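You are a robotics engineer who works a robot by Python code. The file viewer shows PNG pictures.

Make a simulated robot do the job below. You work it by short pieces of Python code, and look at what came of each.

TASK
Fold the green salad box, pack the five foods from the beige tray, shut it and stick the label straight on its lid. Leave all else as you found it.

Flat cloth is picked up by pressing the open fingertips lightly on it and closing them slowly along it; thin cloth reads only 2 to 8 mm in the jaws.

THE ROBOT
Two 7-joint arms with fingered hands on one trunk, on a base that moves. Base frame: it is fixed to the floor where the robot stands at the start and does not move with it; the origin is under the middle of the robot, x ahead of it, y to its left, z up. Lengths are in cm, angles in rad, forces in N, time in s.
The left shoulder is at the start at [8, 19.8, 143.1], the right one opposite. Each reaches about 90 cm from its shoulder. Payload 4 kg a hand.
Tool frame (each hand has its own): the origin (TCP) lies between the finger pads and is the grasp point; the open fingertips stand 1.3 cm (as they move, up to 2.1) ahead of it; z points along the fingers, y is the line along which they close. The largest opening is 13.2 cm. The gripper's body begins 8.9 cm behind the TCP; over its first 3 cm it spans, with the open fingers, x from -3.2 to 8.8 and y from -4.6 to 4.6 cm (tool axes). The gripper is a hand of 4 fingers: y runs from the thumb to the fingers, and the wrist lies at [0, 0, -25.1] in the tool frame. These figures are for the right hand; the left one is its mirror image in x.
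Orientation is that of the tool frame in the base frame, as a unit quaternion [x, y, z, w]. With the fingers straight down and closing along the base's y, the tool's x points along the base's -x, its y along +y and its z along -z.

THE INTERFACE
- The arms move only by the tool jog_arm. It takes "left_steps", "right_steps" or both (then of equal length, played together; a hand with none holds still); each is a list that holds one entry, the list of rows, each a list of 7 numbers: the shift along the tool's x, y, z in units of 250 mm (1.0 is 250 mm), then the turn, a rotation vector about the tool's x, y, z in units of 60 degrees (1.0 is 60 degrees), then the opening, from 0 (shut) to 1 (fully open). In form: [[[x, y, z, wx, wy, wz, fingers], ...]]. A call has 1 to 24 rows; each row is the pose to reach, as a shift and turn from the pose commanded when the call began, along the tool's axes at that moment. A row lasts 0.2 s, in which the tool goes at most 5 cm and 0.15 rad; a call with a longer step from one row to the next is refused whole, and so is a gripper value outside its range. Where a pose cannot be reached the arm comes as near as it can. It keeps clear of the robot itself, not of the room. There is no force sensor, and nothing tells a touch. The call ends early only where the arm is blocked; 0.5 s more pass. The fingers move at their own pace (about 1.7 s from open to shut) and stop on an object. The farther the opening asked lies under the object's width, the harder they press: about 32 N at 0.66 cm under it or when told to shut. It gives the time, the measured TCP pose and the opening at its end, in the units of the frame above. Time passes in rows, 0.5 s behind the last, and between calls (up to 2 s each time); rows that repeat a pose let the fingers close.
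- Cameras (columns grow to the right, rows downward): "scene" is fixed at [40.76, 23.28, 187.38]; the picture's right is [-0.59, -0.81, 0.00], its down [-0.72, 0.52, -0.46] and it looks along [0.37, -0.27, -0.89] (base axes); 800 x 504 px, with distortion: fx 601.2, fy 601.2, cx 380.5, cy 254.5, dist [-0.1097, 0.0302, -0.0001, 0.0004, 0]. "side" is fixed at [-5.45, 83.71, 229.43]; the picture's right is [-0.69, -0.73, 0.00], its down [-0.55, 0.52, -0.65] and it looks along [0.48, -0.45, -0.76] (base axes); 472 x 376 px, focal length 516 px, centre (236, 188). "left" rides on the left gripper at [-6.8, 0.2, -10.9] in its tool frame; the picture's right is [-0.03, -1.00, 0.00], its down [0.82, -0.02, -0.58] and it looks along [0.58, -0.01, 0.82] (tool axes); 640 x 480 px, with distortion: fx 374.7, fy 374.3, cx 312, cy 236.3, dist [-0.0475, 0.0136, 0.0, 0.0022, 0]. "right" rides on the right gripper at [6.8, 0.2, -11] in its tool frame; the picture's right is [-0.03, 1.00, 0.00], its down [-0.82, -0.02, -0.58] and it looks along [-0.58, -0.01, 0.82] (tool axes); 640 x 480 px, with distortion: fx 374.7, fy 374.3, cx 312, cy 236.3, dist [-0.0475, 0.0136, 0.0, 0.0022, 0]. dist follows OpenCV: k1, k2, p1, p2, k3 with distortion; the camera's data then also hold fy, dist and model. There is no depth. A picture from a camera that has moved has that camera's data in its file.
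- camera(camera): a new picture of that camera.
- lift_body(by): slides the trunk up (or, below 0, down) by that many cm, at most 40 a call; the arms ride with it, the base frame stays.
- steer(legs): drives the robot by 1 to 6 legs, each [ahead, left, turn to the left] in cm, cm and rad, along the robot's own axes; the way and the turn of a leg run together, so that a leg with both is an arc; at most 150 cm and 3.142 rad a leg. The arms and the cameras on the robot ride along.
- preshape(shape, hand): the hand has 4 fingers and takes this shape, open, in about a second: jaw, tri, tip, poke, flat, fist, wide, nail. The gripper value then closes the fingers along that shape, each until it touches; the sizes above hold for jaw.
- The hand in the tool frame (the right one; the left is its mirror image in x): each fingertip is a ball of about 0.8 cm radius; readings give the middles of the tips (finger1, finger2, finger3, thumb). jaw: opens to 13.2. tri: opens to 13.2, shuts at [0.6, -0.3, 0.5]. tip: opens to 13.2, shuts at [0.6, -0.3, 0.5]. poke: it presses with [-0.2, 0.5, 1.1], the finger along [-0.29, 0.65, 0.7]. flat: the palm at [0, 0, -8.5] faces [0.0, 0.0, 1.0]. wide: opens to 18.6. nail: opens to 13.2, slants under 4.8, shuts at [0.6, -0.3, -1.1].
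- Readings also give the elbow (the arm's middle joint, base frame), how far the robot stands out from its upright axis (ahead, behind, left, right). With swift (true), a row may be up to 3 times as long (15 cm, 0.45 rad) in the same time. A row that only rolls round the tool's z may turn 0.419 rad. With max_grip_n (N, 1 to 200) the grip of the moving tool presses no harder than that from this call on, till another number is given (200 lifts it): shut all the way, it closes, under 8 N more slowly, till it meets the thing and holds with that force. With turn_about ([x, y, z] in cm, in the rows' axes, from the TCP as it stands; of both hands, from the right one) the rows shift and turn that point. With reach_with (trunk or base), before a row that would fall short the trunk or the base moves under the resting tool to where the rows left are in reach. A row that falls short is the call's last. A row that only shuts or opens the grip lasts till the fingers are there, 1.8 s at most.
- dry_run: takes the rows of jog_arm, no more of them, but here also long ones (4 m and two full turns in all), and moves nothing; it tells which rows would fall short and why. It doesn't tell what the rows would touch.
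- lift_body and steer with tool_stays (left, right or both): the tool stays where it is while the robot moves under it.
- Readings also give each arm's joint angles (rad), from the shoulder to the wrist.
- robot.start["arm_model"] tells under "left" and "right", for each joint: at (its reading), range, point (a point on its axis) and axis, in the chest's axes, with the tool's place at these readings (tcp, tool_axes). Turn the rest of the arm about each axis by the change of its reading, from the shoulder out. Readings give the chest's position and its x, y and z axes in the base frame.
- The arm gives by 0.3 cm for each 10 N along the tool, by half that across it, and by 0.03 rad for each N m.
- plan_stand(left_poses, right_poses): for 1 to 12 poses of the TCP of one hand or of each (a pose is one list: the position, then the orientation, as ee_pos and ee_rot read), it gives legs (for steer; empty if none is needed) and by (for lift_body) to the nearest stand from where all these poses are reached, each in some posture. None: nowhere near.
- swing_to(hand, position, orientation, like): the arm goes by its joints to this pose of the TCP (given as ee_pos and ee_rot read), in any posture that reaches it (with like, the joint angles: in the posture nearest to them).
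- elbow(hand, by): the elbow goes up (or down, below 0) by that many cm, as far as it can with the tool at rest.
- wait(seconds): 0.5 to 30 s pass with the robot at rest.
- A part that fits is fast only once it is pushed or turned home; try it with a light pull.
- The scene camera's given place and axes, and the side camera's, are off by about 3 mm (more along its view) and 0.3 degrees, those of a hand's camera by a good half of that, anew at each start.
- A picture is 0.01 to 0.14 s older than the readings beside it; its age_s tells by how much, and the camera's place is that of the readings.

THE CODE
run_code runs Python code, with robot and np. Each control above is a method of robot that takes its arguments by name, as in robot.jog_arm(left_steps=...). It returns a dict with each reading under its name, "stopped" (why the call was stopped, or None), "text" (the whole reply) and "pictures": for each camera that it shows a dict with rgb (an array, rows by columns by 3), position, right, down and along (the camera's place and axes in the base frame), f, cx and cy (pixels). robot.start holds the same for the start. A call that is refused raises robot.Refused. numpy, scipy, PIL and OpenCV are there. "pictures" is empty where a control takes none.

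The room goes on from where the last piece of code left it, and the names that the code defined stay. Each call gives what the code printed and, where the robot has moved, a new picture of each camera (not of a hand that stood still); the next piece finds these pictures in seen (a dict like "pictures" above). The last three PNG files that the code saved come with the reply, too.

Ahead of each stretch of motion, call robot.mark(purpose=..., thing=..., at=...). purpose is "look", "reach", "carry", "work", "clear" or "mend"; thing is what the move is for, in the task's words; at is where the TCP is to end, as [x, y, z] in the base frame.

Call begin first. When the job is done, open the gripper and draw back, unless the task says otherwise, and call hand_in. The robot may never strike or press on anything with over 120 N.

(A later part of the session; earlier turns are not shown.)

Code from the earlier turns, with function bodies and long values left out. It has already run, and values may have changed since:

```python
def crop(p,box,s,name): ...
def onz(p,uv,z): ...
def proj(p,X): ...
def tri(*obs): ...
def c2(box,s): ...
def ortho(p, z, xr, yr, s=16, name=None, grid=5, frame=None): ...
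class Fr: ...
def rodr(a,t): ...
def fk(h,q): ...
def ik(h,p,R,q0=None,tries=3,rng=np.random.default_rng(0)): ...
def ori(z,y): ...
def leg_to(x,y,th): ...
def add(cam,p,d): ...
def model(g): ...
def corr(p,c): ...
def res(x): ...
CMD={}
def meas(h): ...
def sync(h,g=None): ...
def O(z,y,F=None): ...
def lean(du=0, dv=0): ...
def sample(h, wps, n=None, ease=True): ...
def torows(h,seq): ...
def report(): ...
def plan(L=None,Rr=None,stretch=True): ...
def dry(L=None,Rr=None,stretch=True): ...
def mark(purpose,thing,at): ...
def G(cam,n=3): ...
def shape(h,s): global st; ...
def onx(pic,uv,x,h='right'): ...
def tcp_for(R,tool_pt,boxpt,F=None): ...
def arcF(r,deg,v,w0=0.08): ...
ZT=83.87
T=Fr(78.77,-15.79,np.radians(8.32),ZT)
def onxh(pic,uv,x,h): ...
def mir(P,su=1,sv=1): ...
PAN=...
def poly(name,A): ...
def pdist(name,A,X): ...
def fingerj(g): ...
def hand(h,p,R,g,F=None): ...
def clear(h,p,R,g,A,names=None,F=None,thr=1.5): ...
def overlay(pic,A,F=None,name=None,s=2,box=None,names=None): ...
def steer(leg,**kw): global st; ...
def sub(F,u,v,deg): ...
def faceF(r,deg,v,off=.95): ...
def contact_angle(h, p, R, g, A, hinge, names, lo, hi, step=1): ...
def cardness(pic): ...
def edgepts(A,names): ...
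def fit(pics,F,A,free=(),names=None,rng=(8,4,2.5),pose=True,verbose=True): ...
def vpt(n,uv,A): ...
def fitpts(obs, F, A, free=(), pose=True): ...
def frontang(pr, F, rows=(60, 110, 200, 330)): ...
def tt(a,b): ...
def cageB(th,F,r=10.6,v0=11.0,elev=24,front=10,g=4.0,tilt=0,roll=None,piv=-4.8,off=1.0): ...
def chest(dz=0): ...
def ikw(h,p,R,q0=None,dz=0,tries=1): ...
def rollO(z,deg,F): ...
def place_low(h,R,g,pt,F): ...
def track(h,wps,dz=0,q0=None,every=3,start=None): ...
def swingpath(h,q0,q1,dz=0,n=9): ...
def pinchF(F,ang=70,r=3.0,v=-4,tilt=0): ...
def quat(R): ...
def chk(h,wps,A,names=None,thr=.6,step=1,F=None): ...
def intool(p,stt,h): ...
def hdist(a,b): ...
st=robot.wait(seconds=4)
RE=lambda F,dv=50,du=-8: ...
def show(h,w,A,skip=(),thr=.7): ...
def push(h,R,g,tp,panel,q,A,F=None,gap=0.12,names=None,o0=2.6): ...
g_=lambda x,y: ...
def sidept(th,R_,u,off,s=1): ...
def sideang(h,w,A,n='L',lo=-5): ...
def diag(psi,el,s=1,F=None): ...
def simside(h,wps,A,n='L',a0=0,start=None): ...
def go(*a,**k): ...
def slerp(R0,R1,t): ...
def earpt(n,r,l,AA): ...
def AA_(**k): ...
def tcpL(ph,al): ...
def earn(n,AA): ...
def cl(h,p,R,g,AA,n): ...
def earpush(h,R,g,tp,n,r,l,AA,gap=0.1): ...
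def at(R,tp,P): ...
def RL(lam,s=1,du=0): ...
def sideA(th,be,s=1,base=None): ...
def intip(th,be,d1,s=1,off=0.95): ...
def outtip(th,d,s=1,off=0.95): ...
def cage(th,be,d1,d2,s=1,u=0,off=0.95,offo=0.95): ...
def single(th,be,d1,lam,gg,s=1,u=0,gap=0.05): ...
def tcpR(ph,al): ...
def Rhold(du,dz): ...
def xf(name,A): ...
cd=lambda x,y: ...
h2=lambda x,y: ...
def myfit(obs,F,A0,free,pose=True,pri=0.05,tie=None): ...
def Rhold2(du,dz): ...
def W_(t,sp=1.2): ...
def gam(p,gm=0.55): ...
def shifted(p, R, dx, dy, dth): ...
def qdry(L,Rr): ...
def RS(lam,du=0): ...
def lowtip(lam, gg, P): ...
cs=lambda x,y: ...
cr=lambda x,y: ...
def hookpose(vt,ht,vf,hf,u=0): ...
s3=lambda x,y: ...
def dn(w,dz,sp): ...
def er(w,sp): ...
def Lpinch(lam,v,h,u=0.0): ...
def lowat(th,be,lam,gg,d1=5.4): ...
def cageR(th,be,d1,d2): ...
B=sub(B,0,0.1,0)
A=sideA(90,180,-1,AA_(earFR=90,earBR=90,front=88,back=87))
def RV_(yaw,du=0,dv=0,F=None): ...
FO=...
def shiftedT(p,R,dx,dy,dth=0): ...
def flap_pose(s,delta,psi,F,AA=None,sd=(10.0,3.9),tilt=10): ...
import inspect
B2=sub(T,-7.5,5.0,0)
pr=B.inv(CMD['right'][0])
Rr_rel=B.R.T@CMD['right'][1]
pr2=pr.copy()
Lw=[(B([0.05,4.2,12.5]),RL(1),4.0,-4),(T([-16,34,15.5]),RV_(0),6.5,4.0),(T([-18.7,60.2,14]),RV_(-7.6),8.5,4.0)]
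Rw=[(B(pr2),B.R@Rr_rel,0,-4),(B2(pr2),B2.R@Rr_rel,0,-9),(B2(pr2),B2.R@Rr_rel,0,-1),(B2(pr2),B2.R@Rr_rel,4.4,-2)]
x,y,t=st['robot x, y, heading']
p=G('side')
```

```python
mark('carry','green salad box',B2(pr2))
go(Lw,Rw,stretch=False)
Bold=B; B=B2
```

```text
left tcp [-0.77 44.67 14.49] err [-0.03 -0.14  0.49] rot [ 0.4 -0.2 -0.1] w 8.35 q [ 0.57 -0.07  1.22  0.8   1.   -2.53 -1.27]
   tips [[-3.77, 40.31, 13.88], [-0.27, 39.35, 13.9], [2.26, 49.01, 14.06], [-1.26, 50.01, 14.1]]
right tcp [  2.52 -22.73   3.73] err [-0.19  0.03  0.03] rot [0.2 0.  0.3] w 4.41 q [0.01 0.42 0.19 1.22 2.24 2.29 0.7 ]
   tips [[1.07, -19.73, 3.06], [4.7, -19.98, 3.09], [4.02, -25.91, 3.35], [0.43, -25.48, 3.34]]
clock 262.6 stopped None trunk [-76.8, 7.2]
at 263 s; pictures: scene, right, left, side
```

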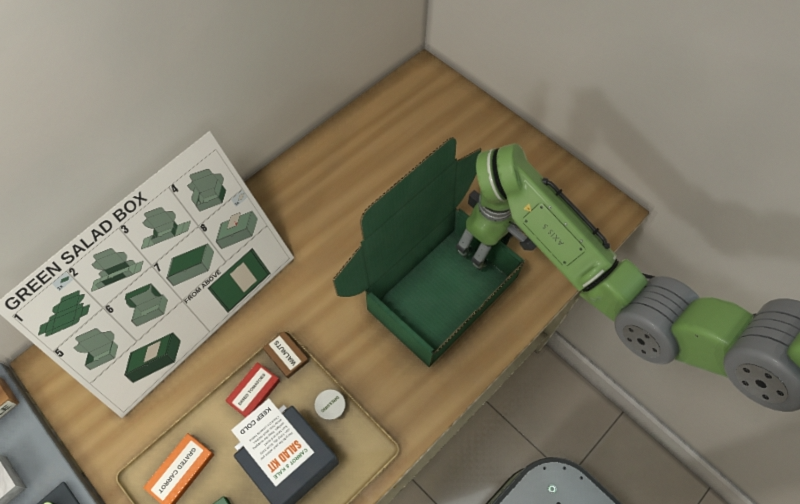

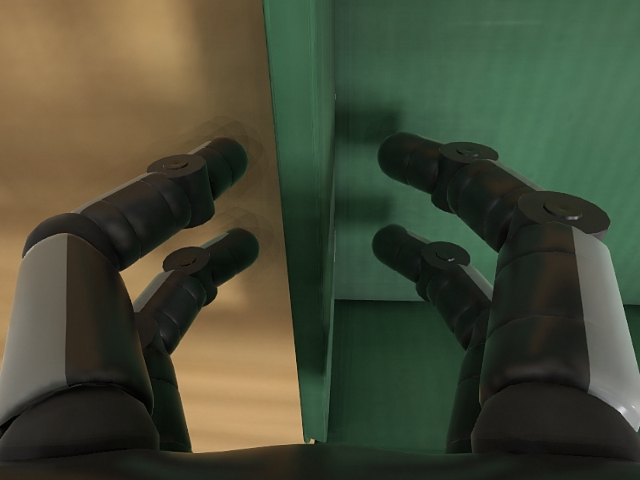

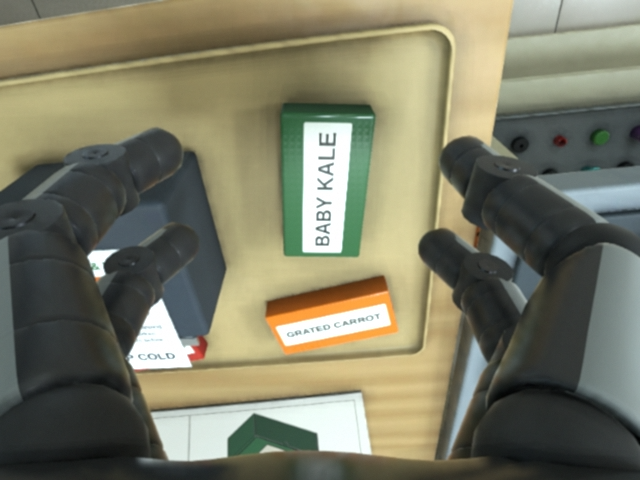

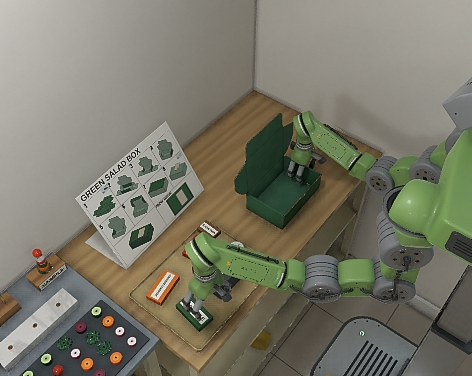

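```python
pS=G('scene');pD=G('side');pR=G('right');pL=G('left')
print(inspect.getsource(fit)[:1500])
overlay(pR,A,B,'/tmp/a.png',1.5)
overlay(pS,A,B,'/tmp/b.png',4,(320,120,560,380))
crop(pL,(200,80,450,380),4,'/tmp/c.png')
```

```text
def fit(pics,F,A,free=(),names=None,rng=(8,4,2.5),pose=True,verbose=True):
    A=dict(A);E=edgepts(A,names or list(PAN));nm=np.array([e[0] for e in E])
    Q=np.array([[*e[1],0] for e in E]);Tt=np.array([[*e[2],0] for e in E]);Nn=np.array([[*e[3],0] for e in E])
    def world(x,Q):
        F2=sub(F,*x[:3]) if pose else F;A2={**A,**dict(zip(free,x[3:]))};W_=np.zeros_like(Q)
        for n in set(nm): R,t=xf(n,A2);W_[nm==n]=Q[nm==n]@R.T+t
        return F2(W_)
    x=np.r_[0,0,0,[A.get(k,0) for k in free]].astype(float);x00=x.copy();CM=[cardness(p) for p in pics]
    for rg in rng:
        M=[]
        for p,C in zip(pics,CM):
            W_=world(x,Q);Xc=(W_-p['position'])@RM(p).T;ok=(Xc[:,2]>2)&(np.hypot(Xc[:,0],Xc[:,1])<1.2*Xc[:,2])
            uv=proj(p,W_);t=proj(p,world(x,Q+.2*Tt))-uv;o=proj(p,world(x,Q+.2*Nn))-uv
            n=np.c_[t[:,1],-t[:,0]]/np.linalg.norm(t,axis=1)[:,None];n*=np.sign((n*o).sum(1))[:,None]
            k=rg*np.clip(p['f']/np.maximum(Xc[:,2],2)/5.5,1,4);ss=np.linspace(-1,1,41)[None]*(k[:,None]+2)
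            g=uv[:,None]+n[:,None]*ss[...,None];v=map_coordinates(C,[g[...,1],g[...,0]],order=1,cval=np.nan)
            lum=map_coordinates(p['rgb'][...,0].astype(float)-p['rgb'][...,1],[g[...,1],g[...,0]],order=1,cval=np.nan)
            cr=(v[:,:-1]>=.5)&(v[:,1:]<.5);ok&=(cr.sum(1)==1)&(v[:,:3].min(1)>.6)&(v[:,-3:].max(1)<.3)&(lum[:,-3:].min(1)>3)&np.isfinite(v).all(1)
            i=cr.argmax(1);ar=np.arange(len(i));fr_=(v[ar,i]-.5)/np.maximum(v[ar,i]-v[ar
at 263 s; pictures: a.png, b.png, c.png
```

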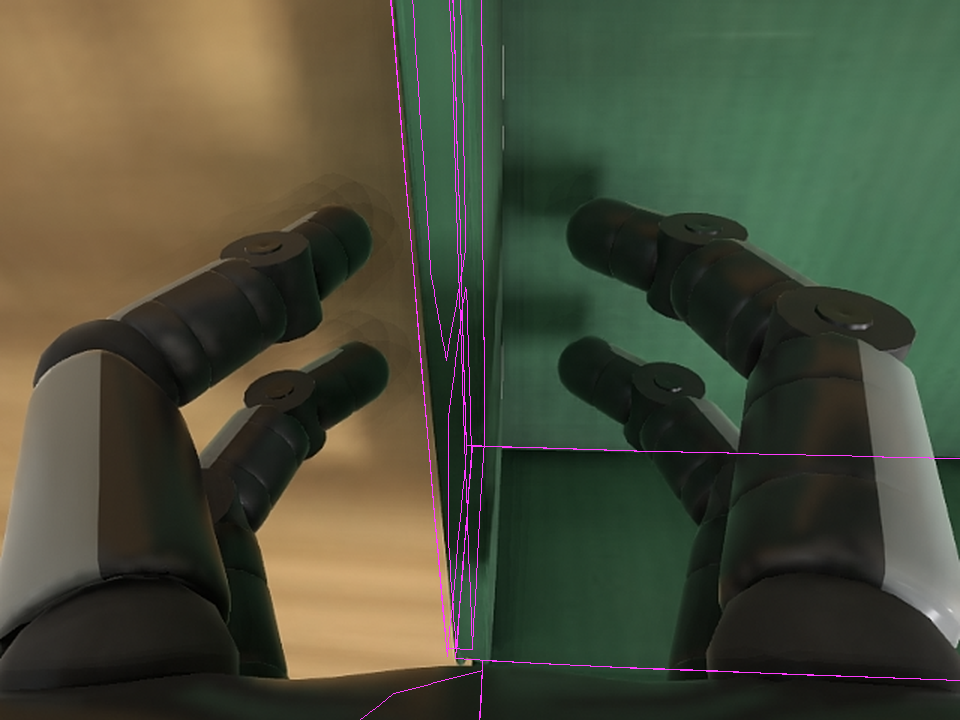

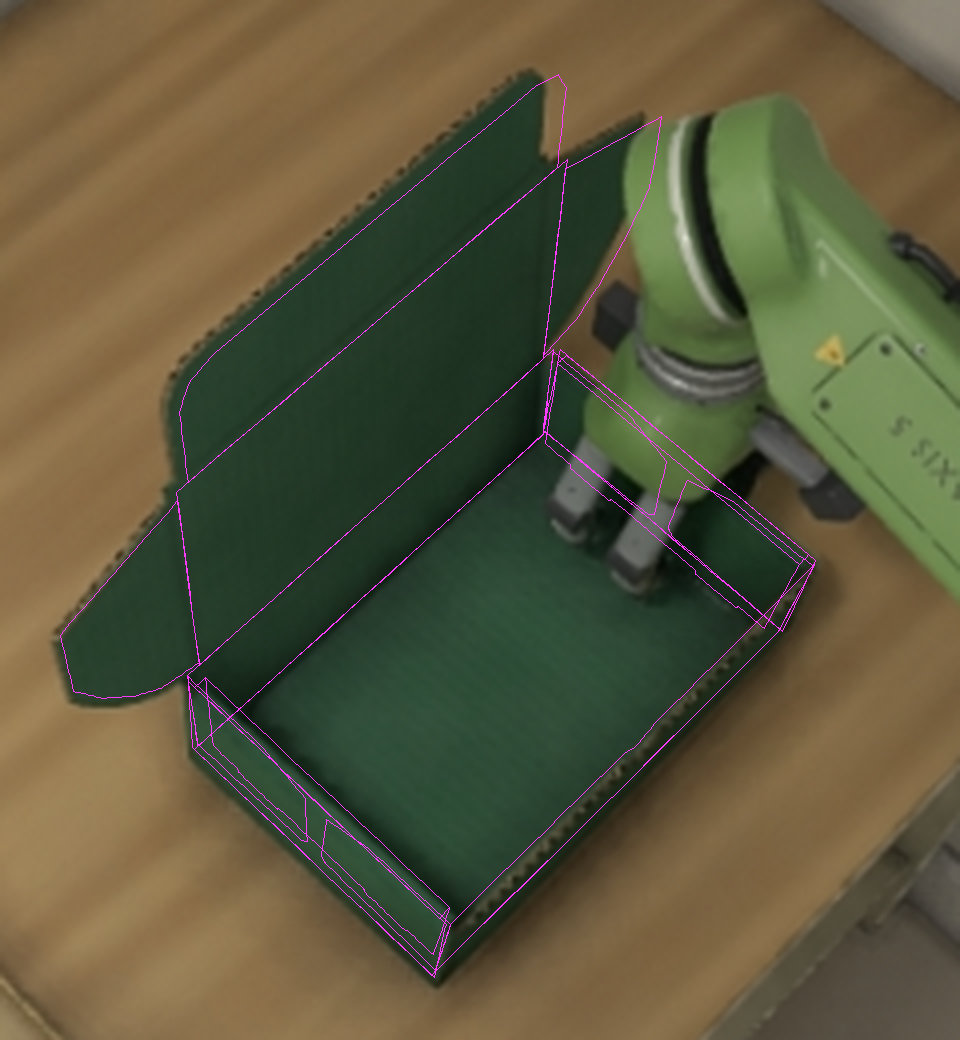

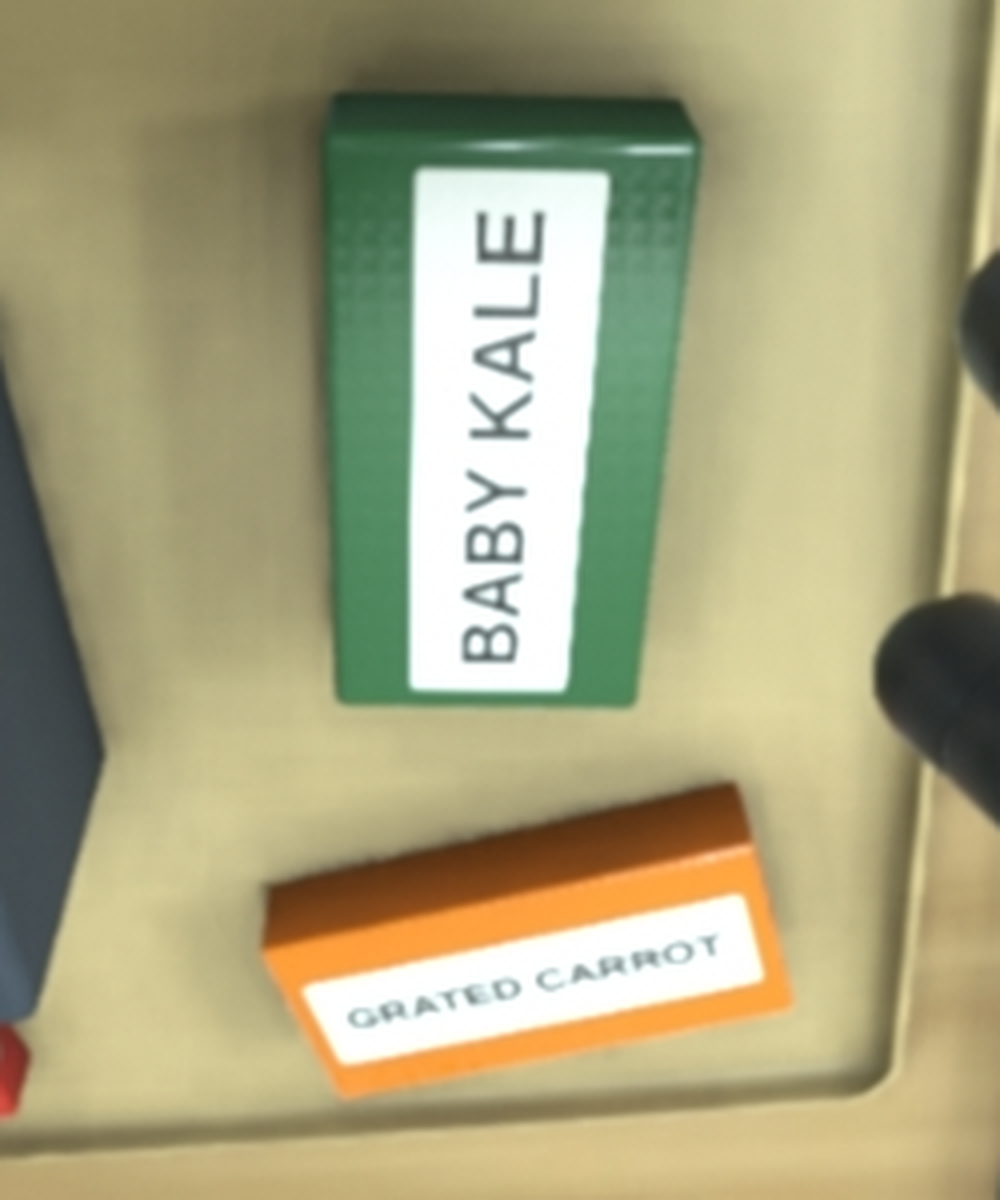

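```python
r=fit([pS,pD],B,A,free=('back','lid','front','outL','outR'))
print(r[0].o if hasattr(r[0],'o') else r)
Bf,Af=r[0],r[1]
print(T.inv(Bf.o),np.degrees(Bf.th-T.th),Af)
for uv in [(335,30),(335,98),(334.5,215),(334.5,262),(330,299),(620,305)]:
    print(uv,B.inv(onz(pR,uv,ZT+0.15)).round(2))
c4=lambda x,y:(200+x/4-0.375,80+y/4-0.375)
# kale: bottom front corners, top corners
for h in (0.3,): print('kale bot',[T.inv(onz(pL,c4(*q),ZT+h)).round(2) for q in [(335,93),(682,100)]], 'carrot bot',[T.inv(onz(pL,c4(*q),ZT+h)).round(2) for q in [(268,887),(737,782)]])
for h in (2.6,3.0,3.4):
    print(h,'kale',[T.inv(onz(pL,c4(*q),ZT+h))[:2].round(2) for q in [(323,135),(703,145),(637,708),(337,704)]])
    print(h,'carrot',[T.inv(onz(pL,c4(*q),ZT+h))[:2].round(2) for q in [(262,948),(752,845),(795,1005),(340,1098)]])
```

```text
fit [ 0.11  0.24  1.24 89.13 -3.51 91.15 85.33 90.02] n [253, 320] med 0.148
[ 70.704 -11.676  83.87 ]
[-7.385  5.238  0.   ] 1.2423491945647123 {'front': 91.2, 'back': 89.1, 'lid': -3.5, 'earBL': 90, 'earFL': 90, 'outL': 85.3, 'earBR': 90, 'earFR': 90, 'topL': 90.0, 'inL': 90.0, 'roll': 0, 'rpiv': 12.1, 'outR': 90.0, 'topR': 90.0, 'inR': 90.0}
(335, 30) [ -5.32 -10.85   0.15]
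(335, 98) [ -2.99 -10.82   0.15]
(334.5, 215) [  2.26 -10.76   0.15]
(334.5, 262) [  5.05 -10.72   0.15]
(330, 299) [  7.64 -10.93   0.15]
(620, 305) [7.53 4.34 0.15]
kale bot [array([-18.84,  58.05,   0.3 ]), array([-18.1 ,  63.69,   0.3 ])] carrot bot [array([-1.06, 53.74,  0.3 ]), array([-3.08, 64.6 ,  0.3 ])]
2.6 kale [array([-18.86,  58.  ]), array([-18.08,  63.7 ]), array([-7.29, 62.3 ]), array([-8.04, 56.57])]
2.6 carrot [array([-1.48, 53.9 ]), array([-3.38, 64.54]), array([ 1.76, 65.56]), array([ 3.88, 54.79])]
3.0 kale [array([-18.98,  58.05]), array([-18.21,  63.64]), array([-7.61, 62.27]), array([-8.35, 56.64])]
3.0 carrot [array([-1.91, 54.01]), array([-3.77, 64.47]), array([ 1.28, 65.47]), array([ 3.36, 54.9 ])]
3.4 kale [array([-19.1 ,  58.09]), array([-18.34,  63.59]), array([-7.93, 62.24]), array([-8.66, 56.71])]
3.4 carrot [array([-2.34, 54.13]), array([-4.16, 64.4 ]), array([ 0.8 , 65.38]), array([ 2.84, 55.  ])]
at 263 s; pictures: none, as the robot has not moved
```

```python
B=sub(T,-7.45,5.3,0.9)
A.update(front=89,back=88,lid=-2.5,outL=88,outR=88)
print(robot.start['arm_model']['right'])
```

```text
{'at': [0.23928, -0.67457, 1.20009, 1.50762, 1.93941, 2.76024, 0.12933], 'range': [[-1.8675, 1.8675], [-1.15192, 2.16421], [-0.45379, 1.65806], [0.03491, 2.56563], [-2.86234, 2.86234], [-2.86234, 2.86234], [-3.00197, 3.00197]], 'point': [[7.84, -19.71, 10.03], [7.85, -19.72, 0.03], [-2.33, -17.23, -13.1], [8.9, -19.97, -25.81], [18.95, -22.42, -24.67], [36.98, -26.82, -15.39], [36.99, -26.83, -22.39]], 'axis': [[0.001, -0.0003, -1.0], [-0.237, -0.9715, 0.0], [-0.237, -0.9715, 0.0], [-0.237, -0.9715, 0.0], [0.869, -0.212, 0.447], [0.8594, 0.1114, -0.499], [0.0014, -0.0002, -1.0]], 'slides': [False, False, False, False, False, False, False], 'tcp': [37.02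, -26.83, -40.53], 'tool_axes': [[-1.0, 0.0001, -0.0014], [0.0001, 1.0, -0.0002], [0.0014, -0.0002, -1.0]]}
at 263 s; pictures: none, as the robot has not moved
```

```python
def S6(w,dx=6,dy=0):
    p,R=shiftedT(w[0],w[1],dx,dy); return (p,R)+tuple(w[2:])
def trk(h,wps,q0=None,start=None,dz=0):
    q=np.array(q0 if q0 is not None else st[h+'_joint angles']); s0=start or CMD[h]
    for w in wps:
        e,q=track(h,[w],dz=dz,q0=q,every=2,start=s0); s0=(w[0],w[1],w[2]); print('  ',e,q)
    return q
for s,h in((-1,'right'),(1,'left')):
    p,R=flap_pose(s,0,-2.5,B)
    print(h,B.inv(p).round(1),(B.R.T@R).round(2).tolist())
    pre=[(B([-2,s*22,20]),O(lean(0,s*5),[0,1,0] if s<0 else [0,-1,0],B),4.4)]
    W=[S6((p-6.5*R[:,2],R,4.0))]+[S6(flap_pose(s,d,ps,B)+(0,)) for d,ps in[(0,-2.5),(45,0),(93,0),(93,25),(93,50)]]
    q=trk(h,pre+W)
```

```text
right [  8.6 -15.1  18.1] [[-0.01, -1.0, -0.08], [-0.98, 0.0, 0.17], [-0.17, 0.08, -0.98]]
   0.0 [0.29 0.27 1.04 0.72 1.97 2.83 0.03]
   0.0 [ 0.19  0.63  1.05  0.19  2.25  2.6  -1.21]
   0.0 [ 0.17  0.51  0.96  0.34  2.35  2.47 -1.1 ]
   0.0 [ 0.15  0.12  1.1   0.81  2.26  2.56 -0.36]
   0.0 [0.02 0.05 1.01 1.08 2.04 2.65 0.47]
   0.0 [ 0.04 -0.35  0.72  1.82  2.52  1.98  0.91]
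   0.97 [ 0.01 -0.29 -0.21  2.38  2.83  1.03  1.35]
left [ 8.6 15.1 18.1] [[0.01, -1.0, -0.08], [-0.98, 0.0, -0.17], [0.17, 0.08, -0.98]]
   0.0 [-0.12  0.05  1.45  0.44  1.06 -2.48 -0.42]
   0.0 [-0.16  0.56  0.93  0.5   1.4  -2.75 -1.67]
   0.0 [-0.19  0.5   0.75  0.68  1.25 -2.58 -1.8 ]
   0.0 [-0.27  0.15  1.06  0.83  1.05 -2.46 -1.07]
   0.0 [-0.41  0.11  1.17  0.7   0.82 -2.38 -0.22]
   0.0 [-0.58 -0.39  1.08  1.36  0.29 -1.91 -0.38]
   0.0 [-0.79 -0.6   0.79  1.58 -0.41 -1.29 -0.23]
at 263 s; pictures: none, as the robot has not moved
```

```python
q0=np.array([0.04,-0.35,0.72,1.82,2.52,1.98,0.91])
for dx,dy,dz in[(6,0,0),(6,0,7),(6,0,-8),(4,0,0),(6,4,0),(6,-4,0),(6,8,0)]:
    out=[]
    for tilt in(3,10):
        for ps in(42,47,52):
            p,R=flap_pose(-1,92,ps,B,tilt=tilt);p,R=shiftedT(p,R,dx,dy);e,q=ikw('right',p,R,q0,dz);out.append((tilt,ps,round(float(e),2),round(q[4],2)))
    print(dx,dy,dz,out)
```

```text
6 0 0 [(3, 42, 0.0, np.float64(2.75)), (3, 47, 0.0, np.float64(2.83)), (3, 52, 0.66, np.float64(2.83)), (10, 42, 0.0, np.float64(2.83)), (10, 47, 0.7, np.float64(2.83)), (10, 52, 1.22, np.float64(2.83))]
6 0 7 [(3, 42, 0.0, np.float64(2.83)), (3, 47, 0.77, np.float64(2.83)), (3, 52, 1.29, np.float64(2.83)), (10, 42, 0.8, np.float64(2.83)), (10, 47, 1.27, np.float64(2.83)), (10, 52, 1.47, np.float64(2.83))]
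6 0 -8 [(3, 42, 0.0, np.float64(2.6)), (3, 47, 0.0, np.float64(2.71)), (3, 52, 0.0, np.float64(2.82)), (10, 42, 0.0, np.float64(2.72)), (10, 47, 0.0, np.float64(2.83)), (10, 52, 0.45, np.float64(2.83))]
4 0 0 [(3, 42, 0.0, np.float64(2.74)), (3, 47, 0.0, np.float64(2.83)), (3, 52, 0.58, np.float64(2.83)), (10, 42, 0.0, np.float64(2.83)), (10, 47, 0.62, np.float64(2.83)), (10, 52, 1.18, np.float64(2.83))]
6 4 0 [(3, 42, 0.0, np.float64(2.83)), (3, 47, 0.91, np.float64(2.83)), (3, 52, 1.95, np.float64(2.83)), (10, 42, 1.04, np.float64(2.83)), (10, 47, 2.03, np.float64(2.83)), (10, 52, 2.72, np.float64(2.83))]
6 -4 0 [(3, 42, 0.0, np.float64(2.64)), (3, 47, 0.0, np.float64(2.71)), (3, 52, 0.0, np.float64(2.76)), (10, 42, 0.0, np.float64(2.71)), (10, 47, 0.0, np.float64(2.76)), (10, 52, 0.0, np.float64(2.79))]
6 8 0 [(3, 42, 0.46, np.float64(2.83)), (3, 47, 1.89, np.float64(2.83)), (3, 52, 3.13, np.float64(2.83)), (10, 42, 2.07, np.float64(2.83)), (10, 47, 3.26, np.float64(2.83)), (10, 52, 4.14, np.float64(2.83))]
at 263 s; pictures: none, as the robot has not moved
```

```python
FO['kale']=(-13.05,60.15,-7.6);FO['carrot']=(0.55,59.7,100.5)
qL=np.array(st['left_joint angles'])
def tests(dx,dy,dz):
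    o={}
    for n,(u,v,yw) in FO.items():
        for hh in(1.6,14):
            p,R=shiftedT(T([u,v,hh]),RV_(yw),dx,dy);e,q=ikw('left',p,R,qL,dz);o[n]=max(o.get(n,0),e)
    for n,(u,v,hh,du) in dict(pk=(0.3,4.1,1.6,0),pc=(0.3,-4.1,1.6,0),pcup=(3,-4.1,4,-4),pt=(-2.4,0,4,0)).items():
        for d in(0,10):
            p,R=shiftedT(B([u,v,hh+d]),RV_(0,du,0,B),dx,dy);e,q=ikw('left',p,R,qL,dz);o[n]=max(o.get(n,0),e)
    for s,h,qq in((-1,'right',[[0.19,0.63,1.05,0.19,2.25,2.6,-1.21],q0]),(1,'left',[[-0.16,0.56,0.93,0.5,1.4,-2.75,-1.67],[-0.79,-0.6,0.79,1.58,-0.41,-1.29,-0.23]])):
        p,R=flap_pose(s,0,-2.5,B,tilt=7);p=p-6*R[:,2];o[h+'pre']=ikw(h,*shiftedT(p,R,dx,dy),np.array(qq[0]),dz)[0]
        p,R=flap_pose(s,92,52,B,tilt=7);o[h+'52']=ikw(h,*shiftedT(p,R,dx,dy),np.array(qq[1]),dz)[0]
    return {k:round(float(v),2) for k,v in o.items() if v>0.02}
for c in[(6,0,0),(6,-2,0),(6,-3,0),(7,-3,0),(8,-3,0),(6,-2,-5),(6,-2,-8),(7,-2,-5),(7,-3,-4),(6,0,-10)]:
    print(c,tests(*c))
```

```text
(6, 0, 0) {'right52': 1.03}
(6, -2, 0) {'right52': 0.3}
(6, -3, 0) {}
(7, -3, 0) {}
(8, -3, 0) {}
(6, -2, -5) {}
(6, -2, -8) {'rightpre': 0.08}
(7, -2, -5) {}
(7, -3, -4) {}
(6, 0, -10) {'cup': 1.08, 'rightpre': 0.95}
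at 263 s; pictures: none, as the robot has not moved
```

```python
pf,Rf=flap_pose(-1,0,-2.5,B,tilt=7)
p0,R0=CMD['right'][0],CMD['right'][1]
Rw=[(p0+[0,0,8.3],R0,4.4,3.5),(B([-3.5,-19.5,22]),Rf,4.0,3.5)]
print(qdry(None,Rw)); chk('right',Rw,A,thr=0.5)
```

```text
every row is in reach
at 263 s; pictures: scene, side
```

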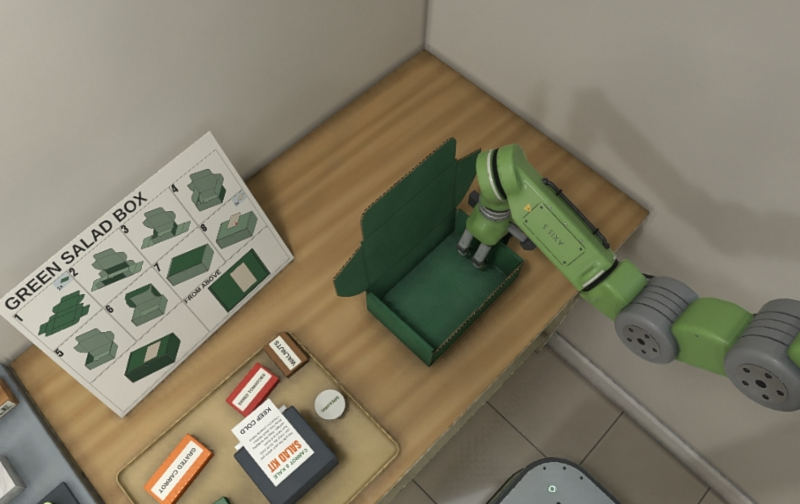

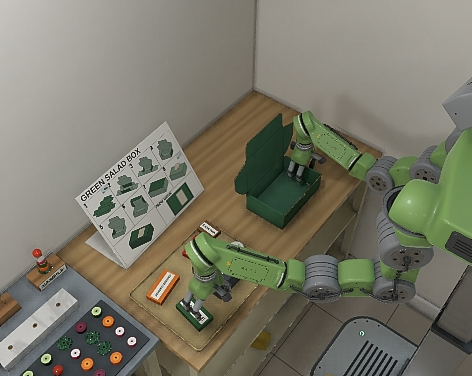

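```python
mark('clear','green salad box',Rw[-1][0])
go(None,Rw)
preL=T.inv(meas('left')[0]); errs={h:CMD[h][0]-meas(h)[0] for h in CMD}
mark('reach','baby kale',T([-12.2,56.7,14]))
steer([6.5,-3.5,0])
report(); print(T.inv(meas('left')[0]),T.inv(st['chest position']))
```

```text
left tcp [-10.4   54.8   14.46] err [-0.01 -0.27  0.46] rot [ 0.4 -0.2 -0.1] w 8.35 q [ 0.57 -0.07  1.22  0.8   1.   -2.53 -1.26]
   tips [[-12.94, 50.16, 13.85], [-9.36, 49.56, 13.87], [-7.82, 59.43, 14.03], [-11.42, 60.07, 14.07]]
right tcp [ -3.56 -19.78  22.18] err [-0.06 -0.28  0.18] rot [ 0.2 -0.1  0.4] w 4.04 q [ 0.26  0.24  1.35  0.36  2.01  2.8  -1.48]
   tips [[-6.44, -21.51, 21.69], [-6.39, -17.9, 22.08], [-0.75, -17.87, 21.7], [-0.8, -21.47, 21.2]]
clock 266.0 stopped None trunk [-76.8, 7.2]
base [18.36, -12.18, 0.136] None
left tcp [-3.47 51.   14.36] err [ 0.97 -0.66  0.36] rot [ 0.5  0.  -0.4] w 8.36 q [ 0.57 -0.07  1.23  0.8   1.   -2.53 -1.26]
   tips [[-6.05, 46.38, 13.75], [-2.47, 45.75, 13.77], [-0.87, 55.61, 13.93], [-4.47, 56.27, 13.97]]
right tcp [  3.42 -23.6   21.89] err [ 1.05 -0.69 -0.11] rot [0.1 0.1 0.3] w 4.04 q [ 0.26  0.24  1.34  0.36  2.01  2.8  -1.48]
   tips [[0.53, -25.32, 21.42], [0.6, -21.71, 21.8], [6.23, -21.7, 21.4], [6.17, -25.3, 20.91]]
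clock 267.6 stopped None trunk [-76.9, 7.1]
[-11.726  56.239  14.36 ] [-57.956  12.124  52.   ]
at 268 s; pictures: scene, right, left, side
```

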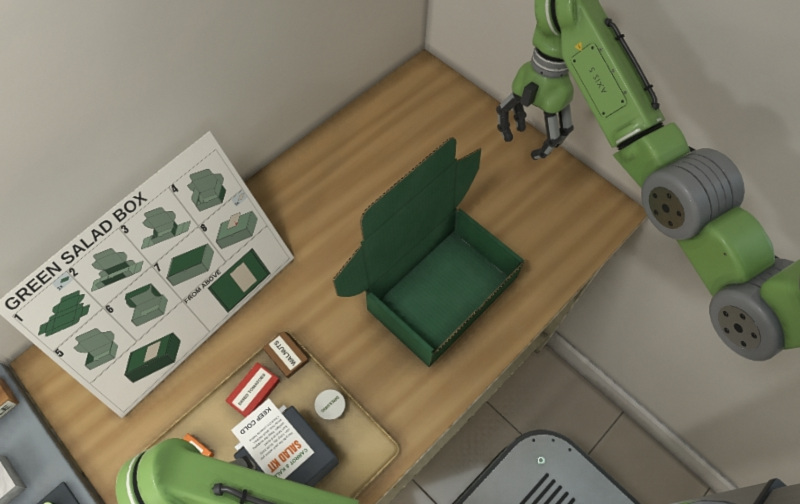

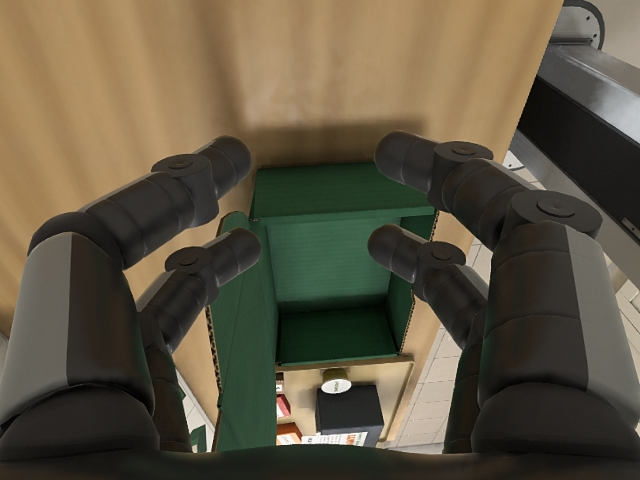

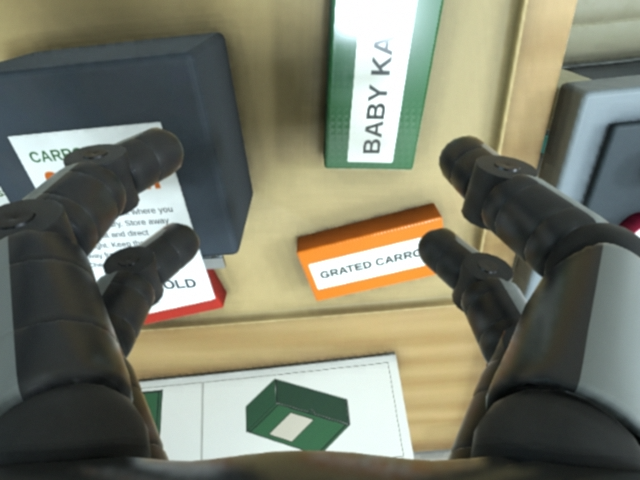

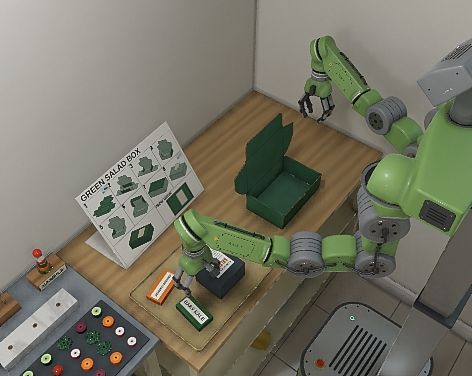

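```python
for h in CMD:
    p,R=meas(h); CMD[h][0]=p+errs[h]
pL0=pL; pL=G('left'); pR=G('right'); pS=G('scene'); pD=G('side')
crop(pL,(0,0,320,340),3,'/tmp/a.png'); crop(pL,(280,0,480,320),3,'/tmp/b.png')
overlay(pR,A,B,'/tmp/c.png',3,(180,140,460,440))
```

```text
at 268 s; pictures: a.png, b.png, c.png
```

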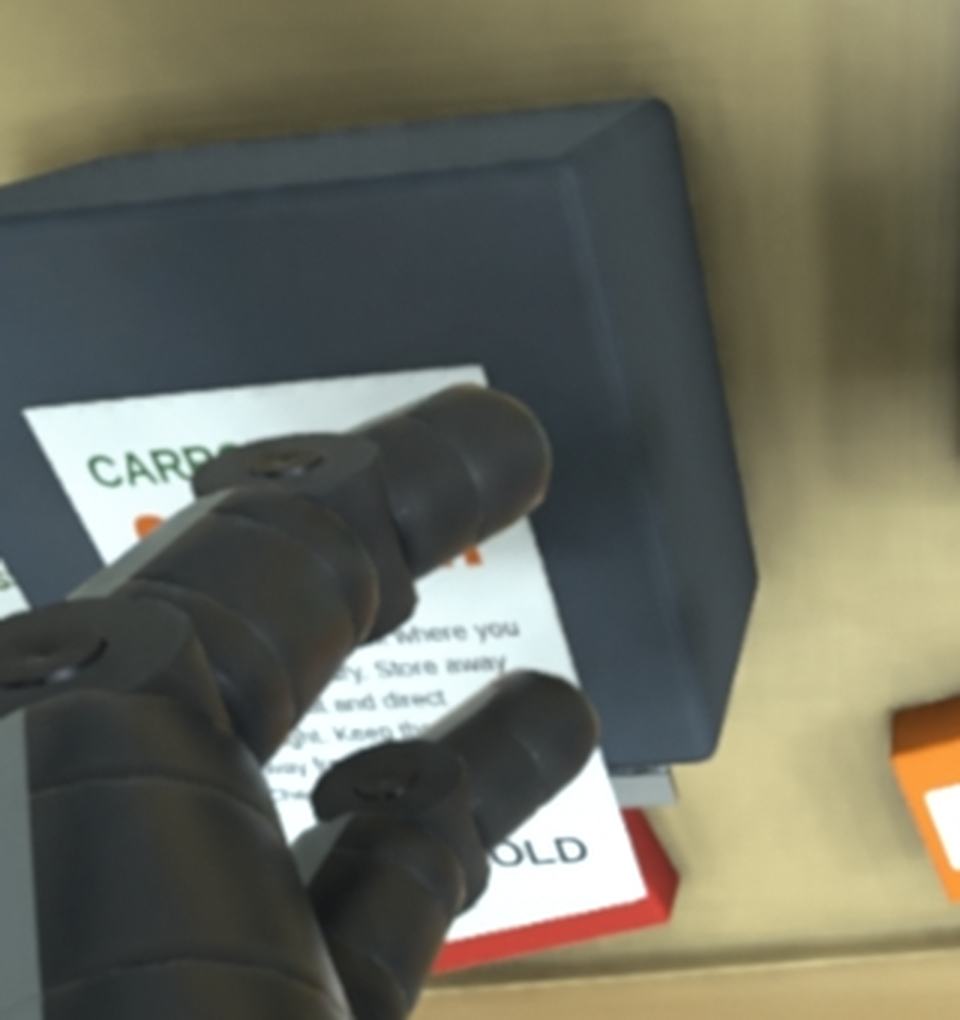

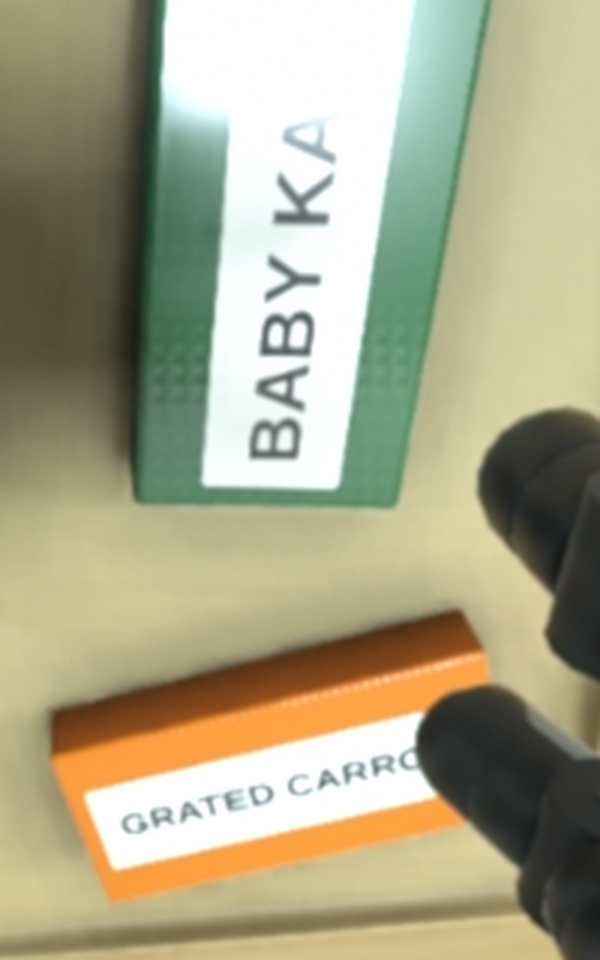

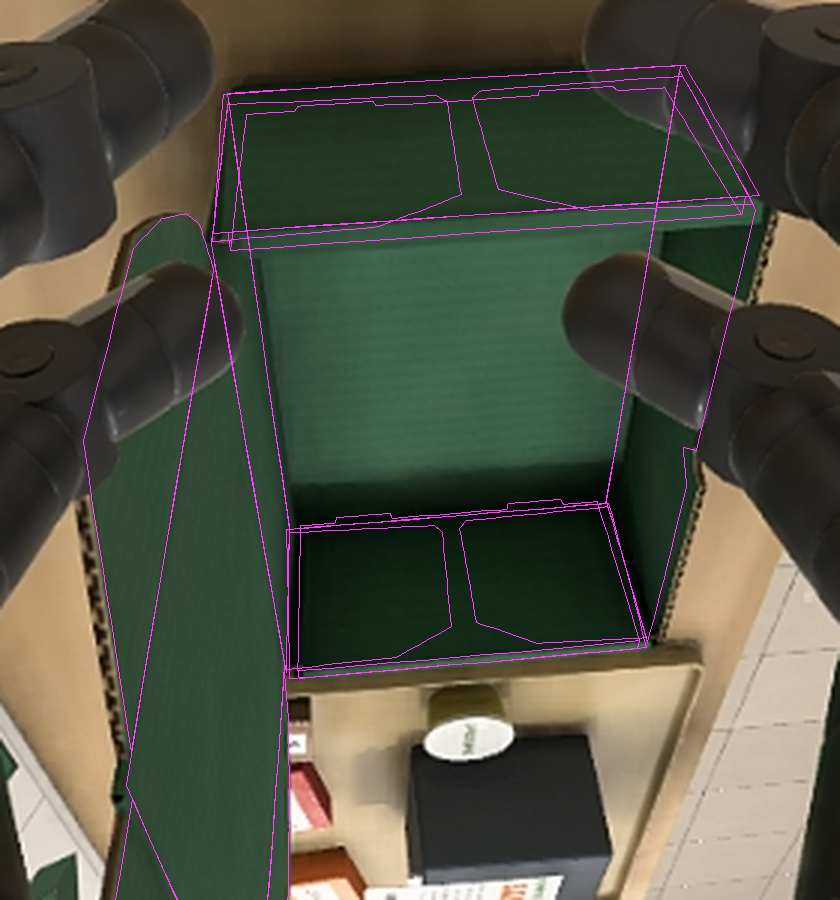

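```python
b3=lambda x,y:(280+x/3-1/3,y/3-1/3); a3=lambda x,y:(x/3-1/3,y/3-1/3)
for n,q0_,q1_ in [('k1',(337,704),(136,502)),('k2',(637,708),(398,507)),('c1',(262,948),(52,757)),('c2',(752,845),(489,652)),('c4',(340,1098),(110,903)),('cb1',(268,887),(54,715)),('cb2',(737,782),(460,609))]:
    r=tri((pL0,c4(*q0_)),(pL,b3(*q1_))); r=r[0] if isinstance(r,tuple) else r
    print(n,T.inv(r).round(2), T.inv(onz(pL,b3(*q1_),ZT+(0.3 if 'b' in n else 2.5))).round(2))
for hh in (7.9,8.15,8.4):
    print(hh,[T.inv(onz(pL,a3(*q),ZT+hh))[:2].round(2) for q in [(22,410),(483,366),(646,898)]])
print([T.inv(onz(pL,a3(*q),ZT+7.7))[:2].round(2) for q in [(565,160),(700,758)]],[T.inv(onz(pL,a3(*q),ZT+.3))[:2].round(2) for q in [(663,98),(758,578)]])
```

```text
k1 [-8.54 56.66  3.23] [-8.22 56.63  2.5 ]
k2 [-7.75 62.23  3.15] [-7.46 62.35  2.5 ]
c1 [-1.56 53.9   2.66] [-1.45 53.87  2.5 ]
c2 [-3.75 64.49  3.01] [-3.39 64.7   2.5 ]
c4 [ 3.6  54.83  2.81] [ 3.89 54.79  2.5 ]
cb1 [-1.57 53.89  0.83] [-1.2  53.83  0.3 ]
cb2 [-3.62 64.47  0.85] [-3.31 64.6   0.3 ]
7.9 [array([-14.19,  41.45]), array([-13.92,  49.23]), array([-2.37, 48.8 ])]
8.15 [array([-14.25,  41.67]), array([-13.99,  49.33]), array([-2.61, 48.92])]
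8.4 [array([-14.32,  41.9 ]), array([-14.06,  49.44]), array([-2.85, 49.04])]
[array([-16.62,  51.3 ]), array([-5.81, 50.78])] [array([-16.6 ,  51.24]), array([-5.77, 51.  ])]
at 268 s; pictures: none, as the robot has not moved
```

```python
FO['kale']=(-13.15,60.15,-7.6);FO['carrot']=(0.45,59.7,100.5)
u,v,yw=FO['kale'];R=RV_(yw)
Lw=[(T([u+.3,v-.2,7]),R,8.0,3.5),(T([u+.1,v+.1,1.7]),R,8.0,2.5),(None,None,0,-1)]
print(qdry(Lw,None))
mark('reach','baby kale',Lw[1][0])
go(Lw[:2],None,rep=False)
go([(None,None,0,-1)],None,max_grip_n=12)
print(T.inv(meas('left')[0]))
```

```text
every row is in reach
left tcp [-5.03 54.95  2.36] err [-0.3  -0.08  0.66] rot [ 0.3 -0.1 -0.1] w 5.32 q [ 0.66  0.05  0.8   0.87  0.72 -2.11 -1.63]
   tips [[-7.25, 51.85, 1.81], [-3.71, 51.33, 1.87], [-2.66, 58.16, 1.9], [-6.35, 58.54, 1.92]]
right tcp [  3.06 -23.35  22.14] err [-0.42 -0.03  0.43] rot [ 0.  -0.   0.4] w 4.04 q [ 0.26  0.24  1.34  0.36  2.01  2.8  -1.48]
   tips [[0.17, -25.07, 21.66], [0.23, -21.46, 22.04], [5.87, -21.45, 21.66], [5.81, -25.04, 21.17]]
clock 271.1 stopped None trunk [-76.9, 7.1]
[-13.345  60.164   2.36 ]
at 271 s; pictures: scene, right, left, side
```

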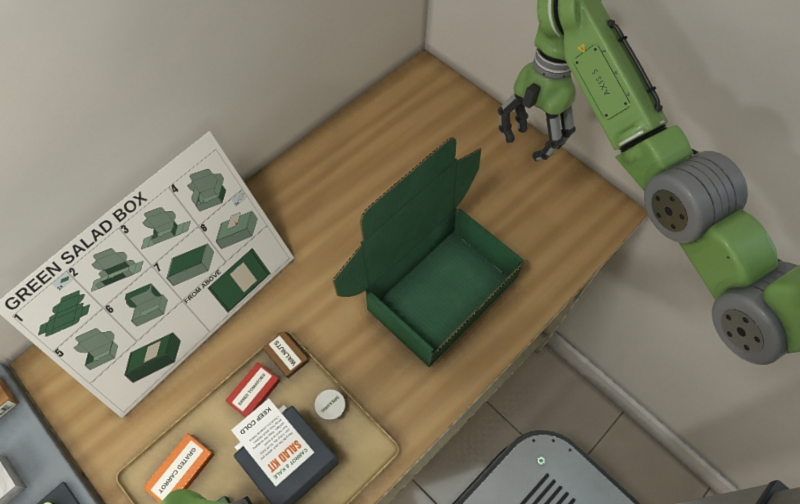

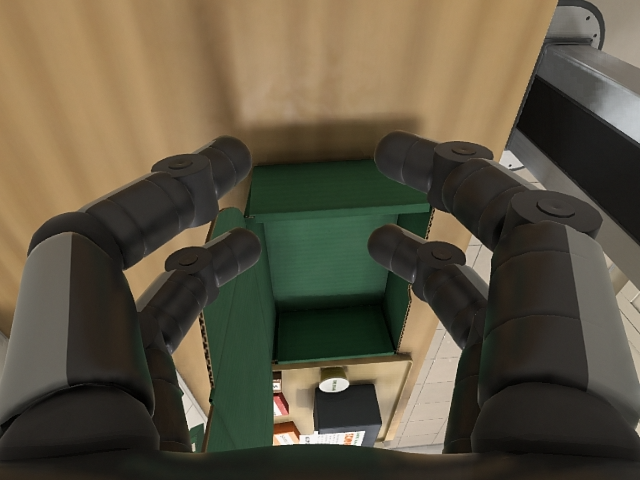

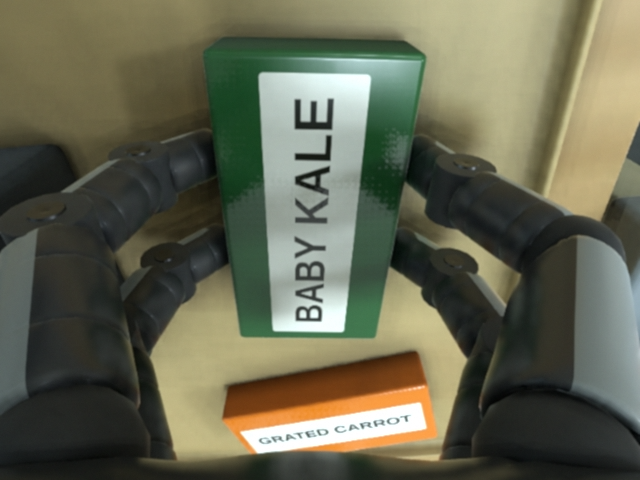

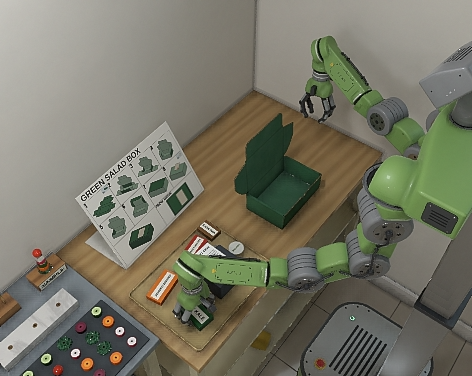

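```python
pL=G('left')
for hh in(2.6,3.0):
    P=np.array([T.inv(onz(pL,q,ZT+hh)) for q in [(204,54),(425,57),(376,338),(241,336)]]);print(hh,P[:,:2].round(2).tolist(),P.mean(0).round(2))
print([T.inv(onz(pL,q,ZT+.35)).round(2) for q in [(222,37),(408,41),(227,385),(417,351)]])
print([T.inv(onz(pL,q,ZT+2.4)).round(2) for q in [(222,420),(427,385),(437,435)]])
def carry(p0,R0,p1,R1,H,g,r0=3.5,r1=3.0,h0=None,h1=None,sp=4.2,via=()):
    """rise, cross at height H (T frame), sink; rounded corners"""
    a,b=T.inv(p0),T.inv(p1);d=(b-a)*[1,1,0];L=np.linalg.norm(d);d/=L
    up=lambda q,h:T([q[0],q[1],h])
    W=[(up(a,h0 or H-3.5),R0,g,3.5),(up(a+d*r0*.35,H-1.1),slerp(R0,R1,.03),g,sp),(up(a+d*r0*1.3,H),slerp(R0,R1,r0*1.3/L),g,sp)]
    W+=list(via)
    W+=[(up(b-d*r1*1.3,H),R1,g,sp),(up(b-d*r1*.3,H-.9),R1,g,3.5),(up(b,h1 or H-3),R1,g,3.2),(up(b,b[2]+1.6),R1,g,3.0),(p1,R1,g,1.6)]
    return W
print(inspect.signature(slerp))
p1=B([0.35,4.1,1.75]);R1=RV_(0,F=B)
Lw=carry(CMD['left'][0],CMD['left'][1],p1,R1,13,0)
print(qdry(Lw,None),len(sample('left',Lw)))
print(clear('left',p1+[0,0,.4],R1,6.9,A))
```

```text
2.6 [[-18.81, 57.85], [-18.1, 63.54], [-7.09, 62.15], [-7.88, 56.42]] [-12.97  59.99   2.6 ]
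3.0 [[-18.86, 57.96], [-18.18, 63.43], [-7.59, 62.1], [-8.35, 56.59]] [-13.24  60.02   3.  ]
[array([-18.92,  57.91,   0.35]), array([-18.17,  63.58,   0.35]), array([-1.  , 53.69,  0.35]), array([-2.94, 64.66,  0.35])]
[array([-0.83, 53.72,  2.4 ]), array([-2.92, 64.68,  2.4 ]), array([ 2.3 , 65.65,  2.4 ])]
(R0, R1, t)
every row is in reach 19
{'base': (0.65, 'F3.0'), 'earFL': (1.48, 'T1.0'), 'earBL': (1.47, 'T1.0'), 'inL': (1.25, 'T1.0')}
at 271 s; pictures: scene, side
```

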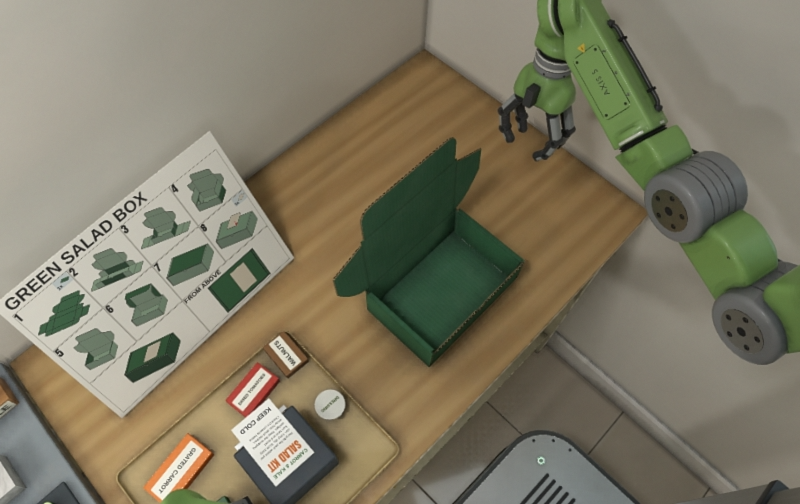

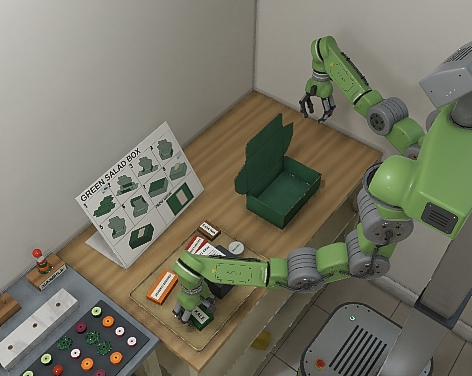

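```python
p1=B([0.55,4.1,1.65])
Lw=carry(CMD['left'][0],CMD['left'][1],p1,R1,13,0)
mark('carry','baby kale',p1)
go(Lw,None)
```

```text
left tcp [0.34 3.83 2.02] err [-0.21 -0.27  0.37] rot [ 0.6 -0.3 -0.3] w 5.21 q [-0.48  0.11  0.97  0.51  0.61 -1.93 -0.45]
   tips [[-1.41, 0.44, 1.45], [2.08, 0.49, 1.45], [2.21, 7.22, 1.6], [-1.49, 7.19, 1.58]]
right tcp [  2.99 -23.48  22.07] err [-0.49 -0.16  0.36] rot [ 0.1 -0.1  0.4] w 4.04 q [ 0.26  0.24  1.35  0.35  2.01  2.8  -1.48]
   tips [[0.1, -25.2, 21.58], [0.16, -21.59, 21.97], [5.8, -21.58, 21.6], [5.74, -25.17, 21.1]]
clock 275.4 stopped None trunk [-76.9, 7.1]
at 275 s; pictures: scene, left, side
```

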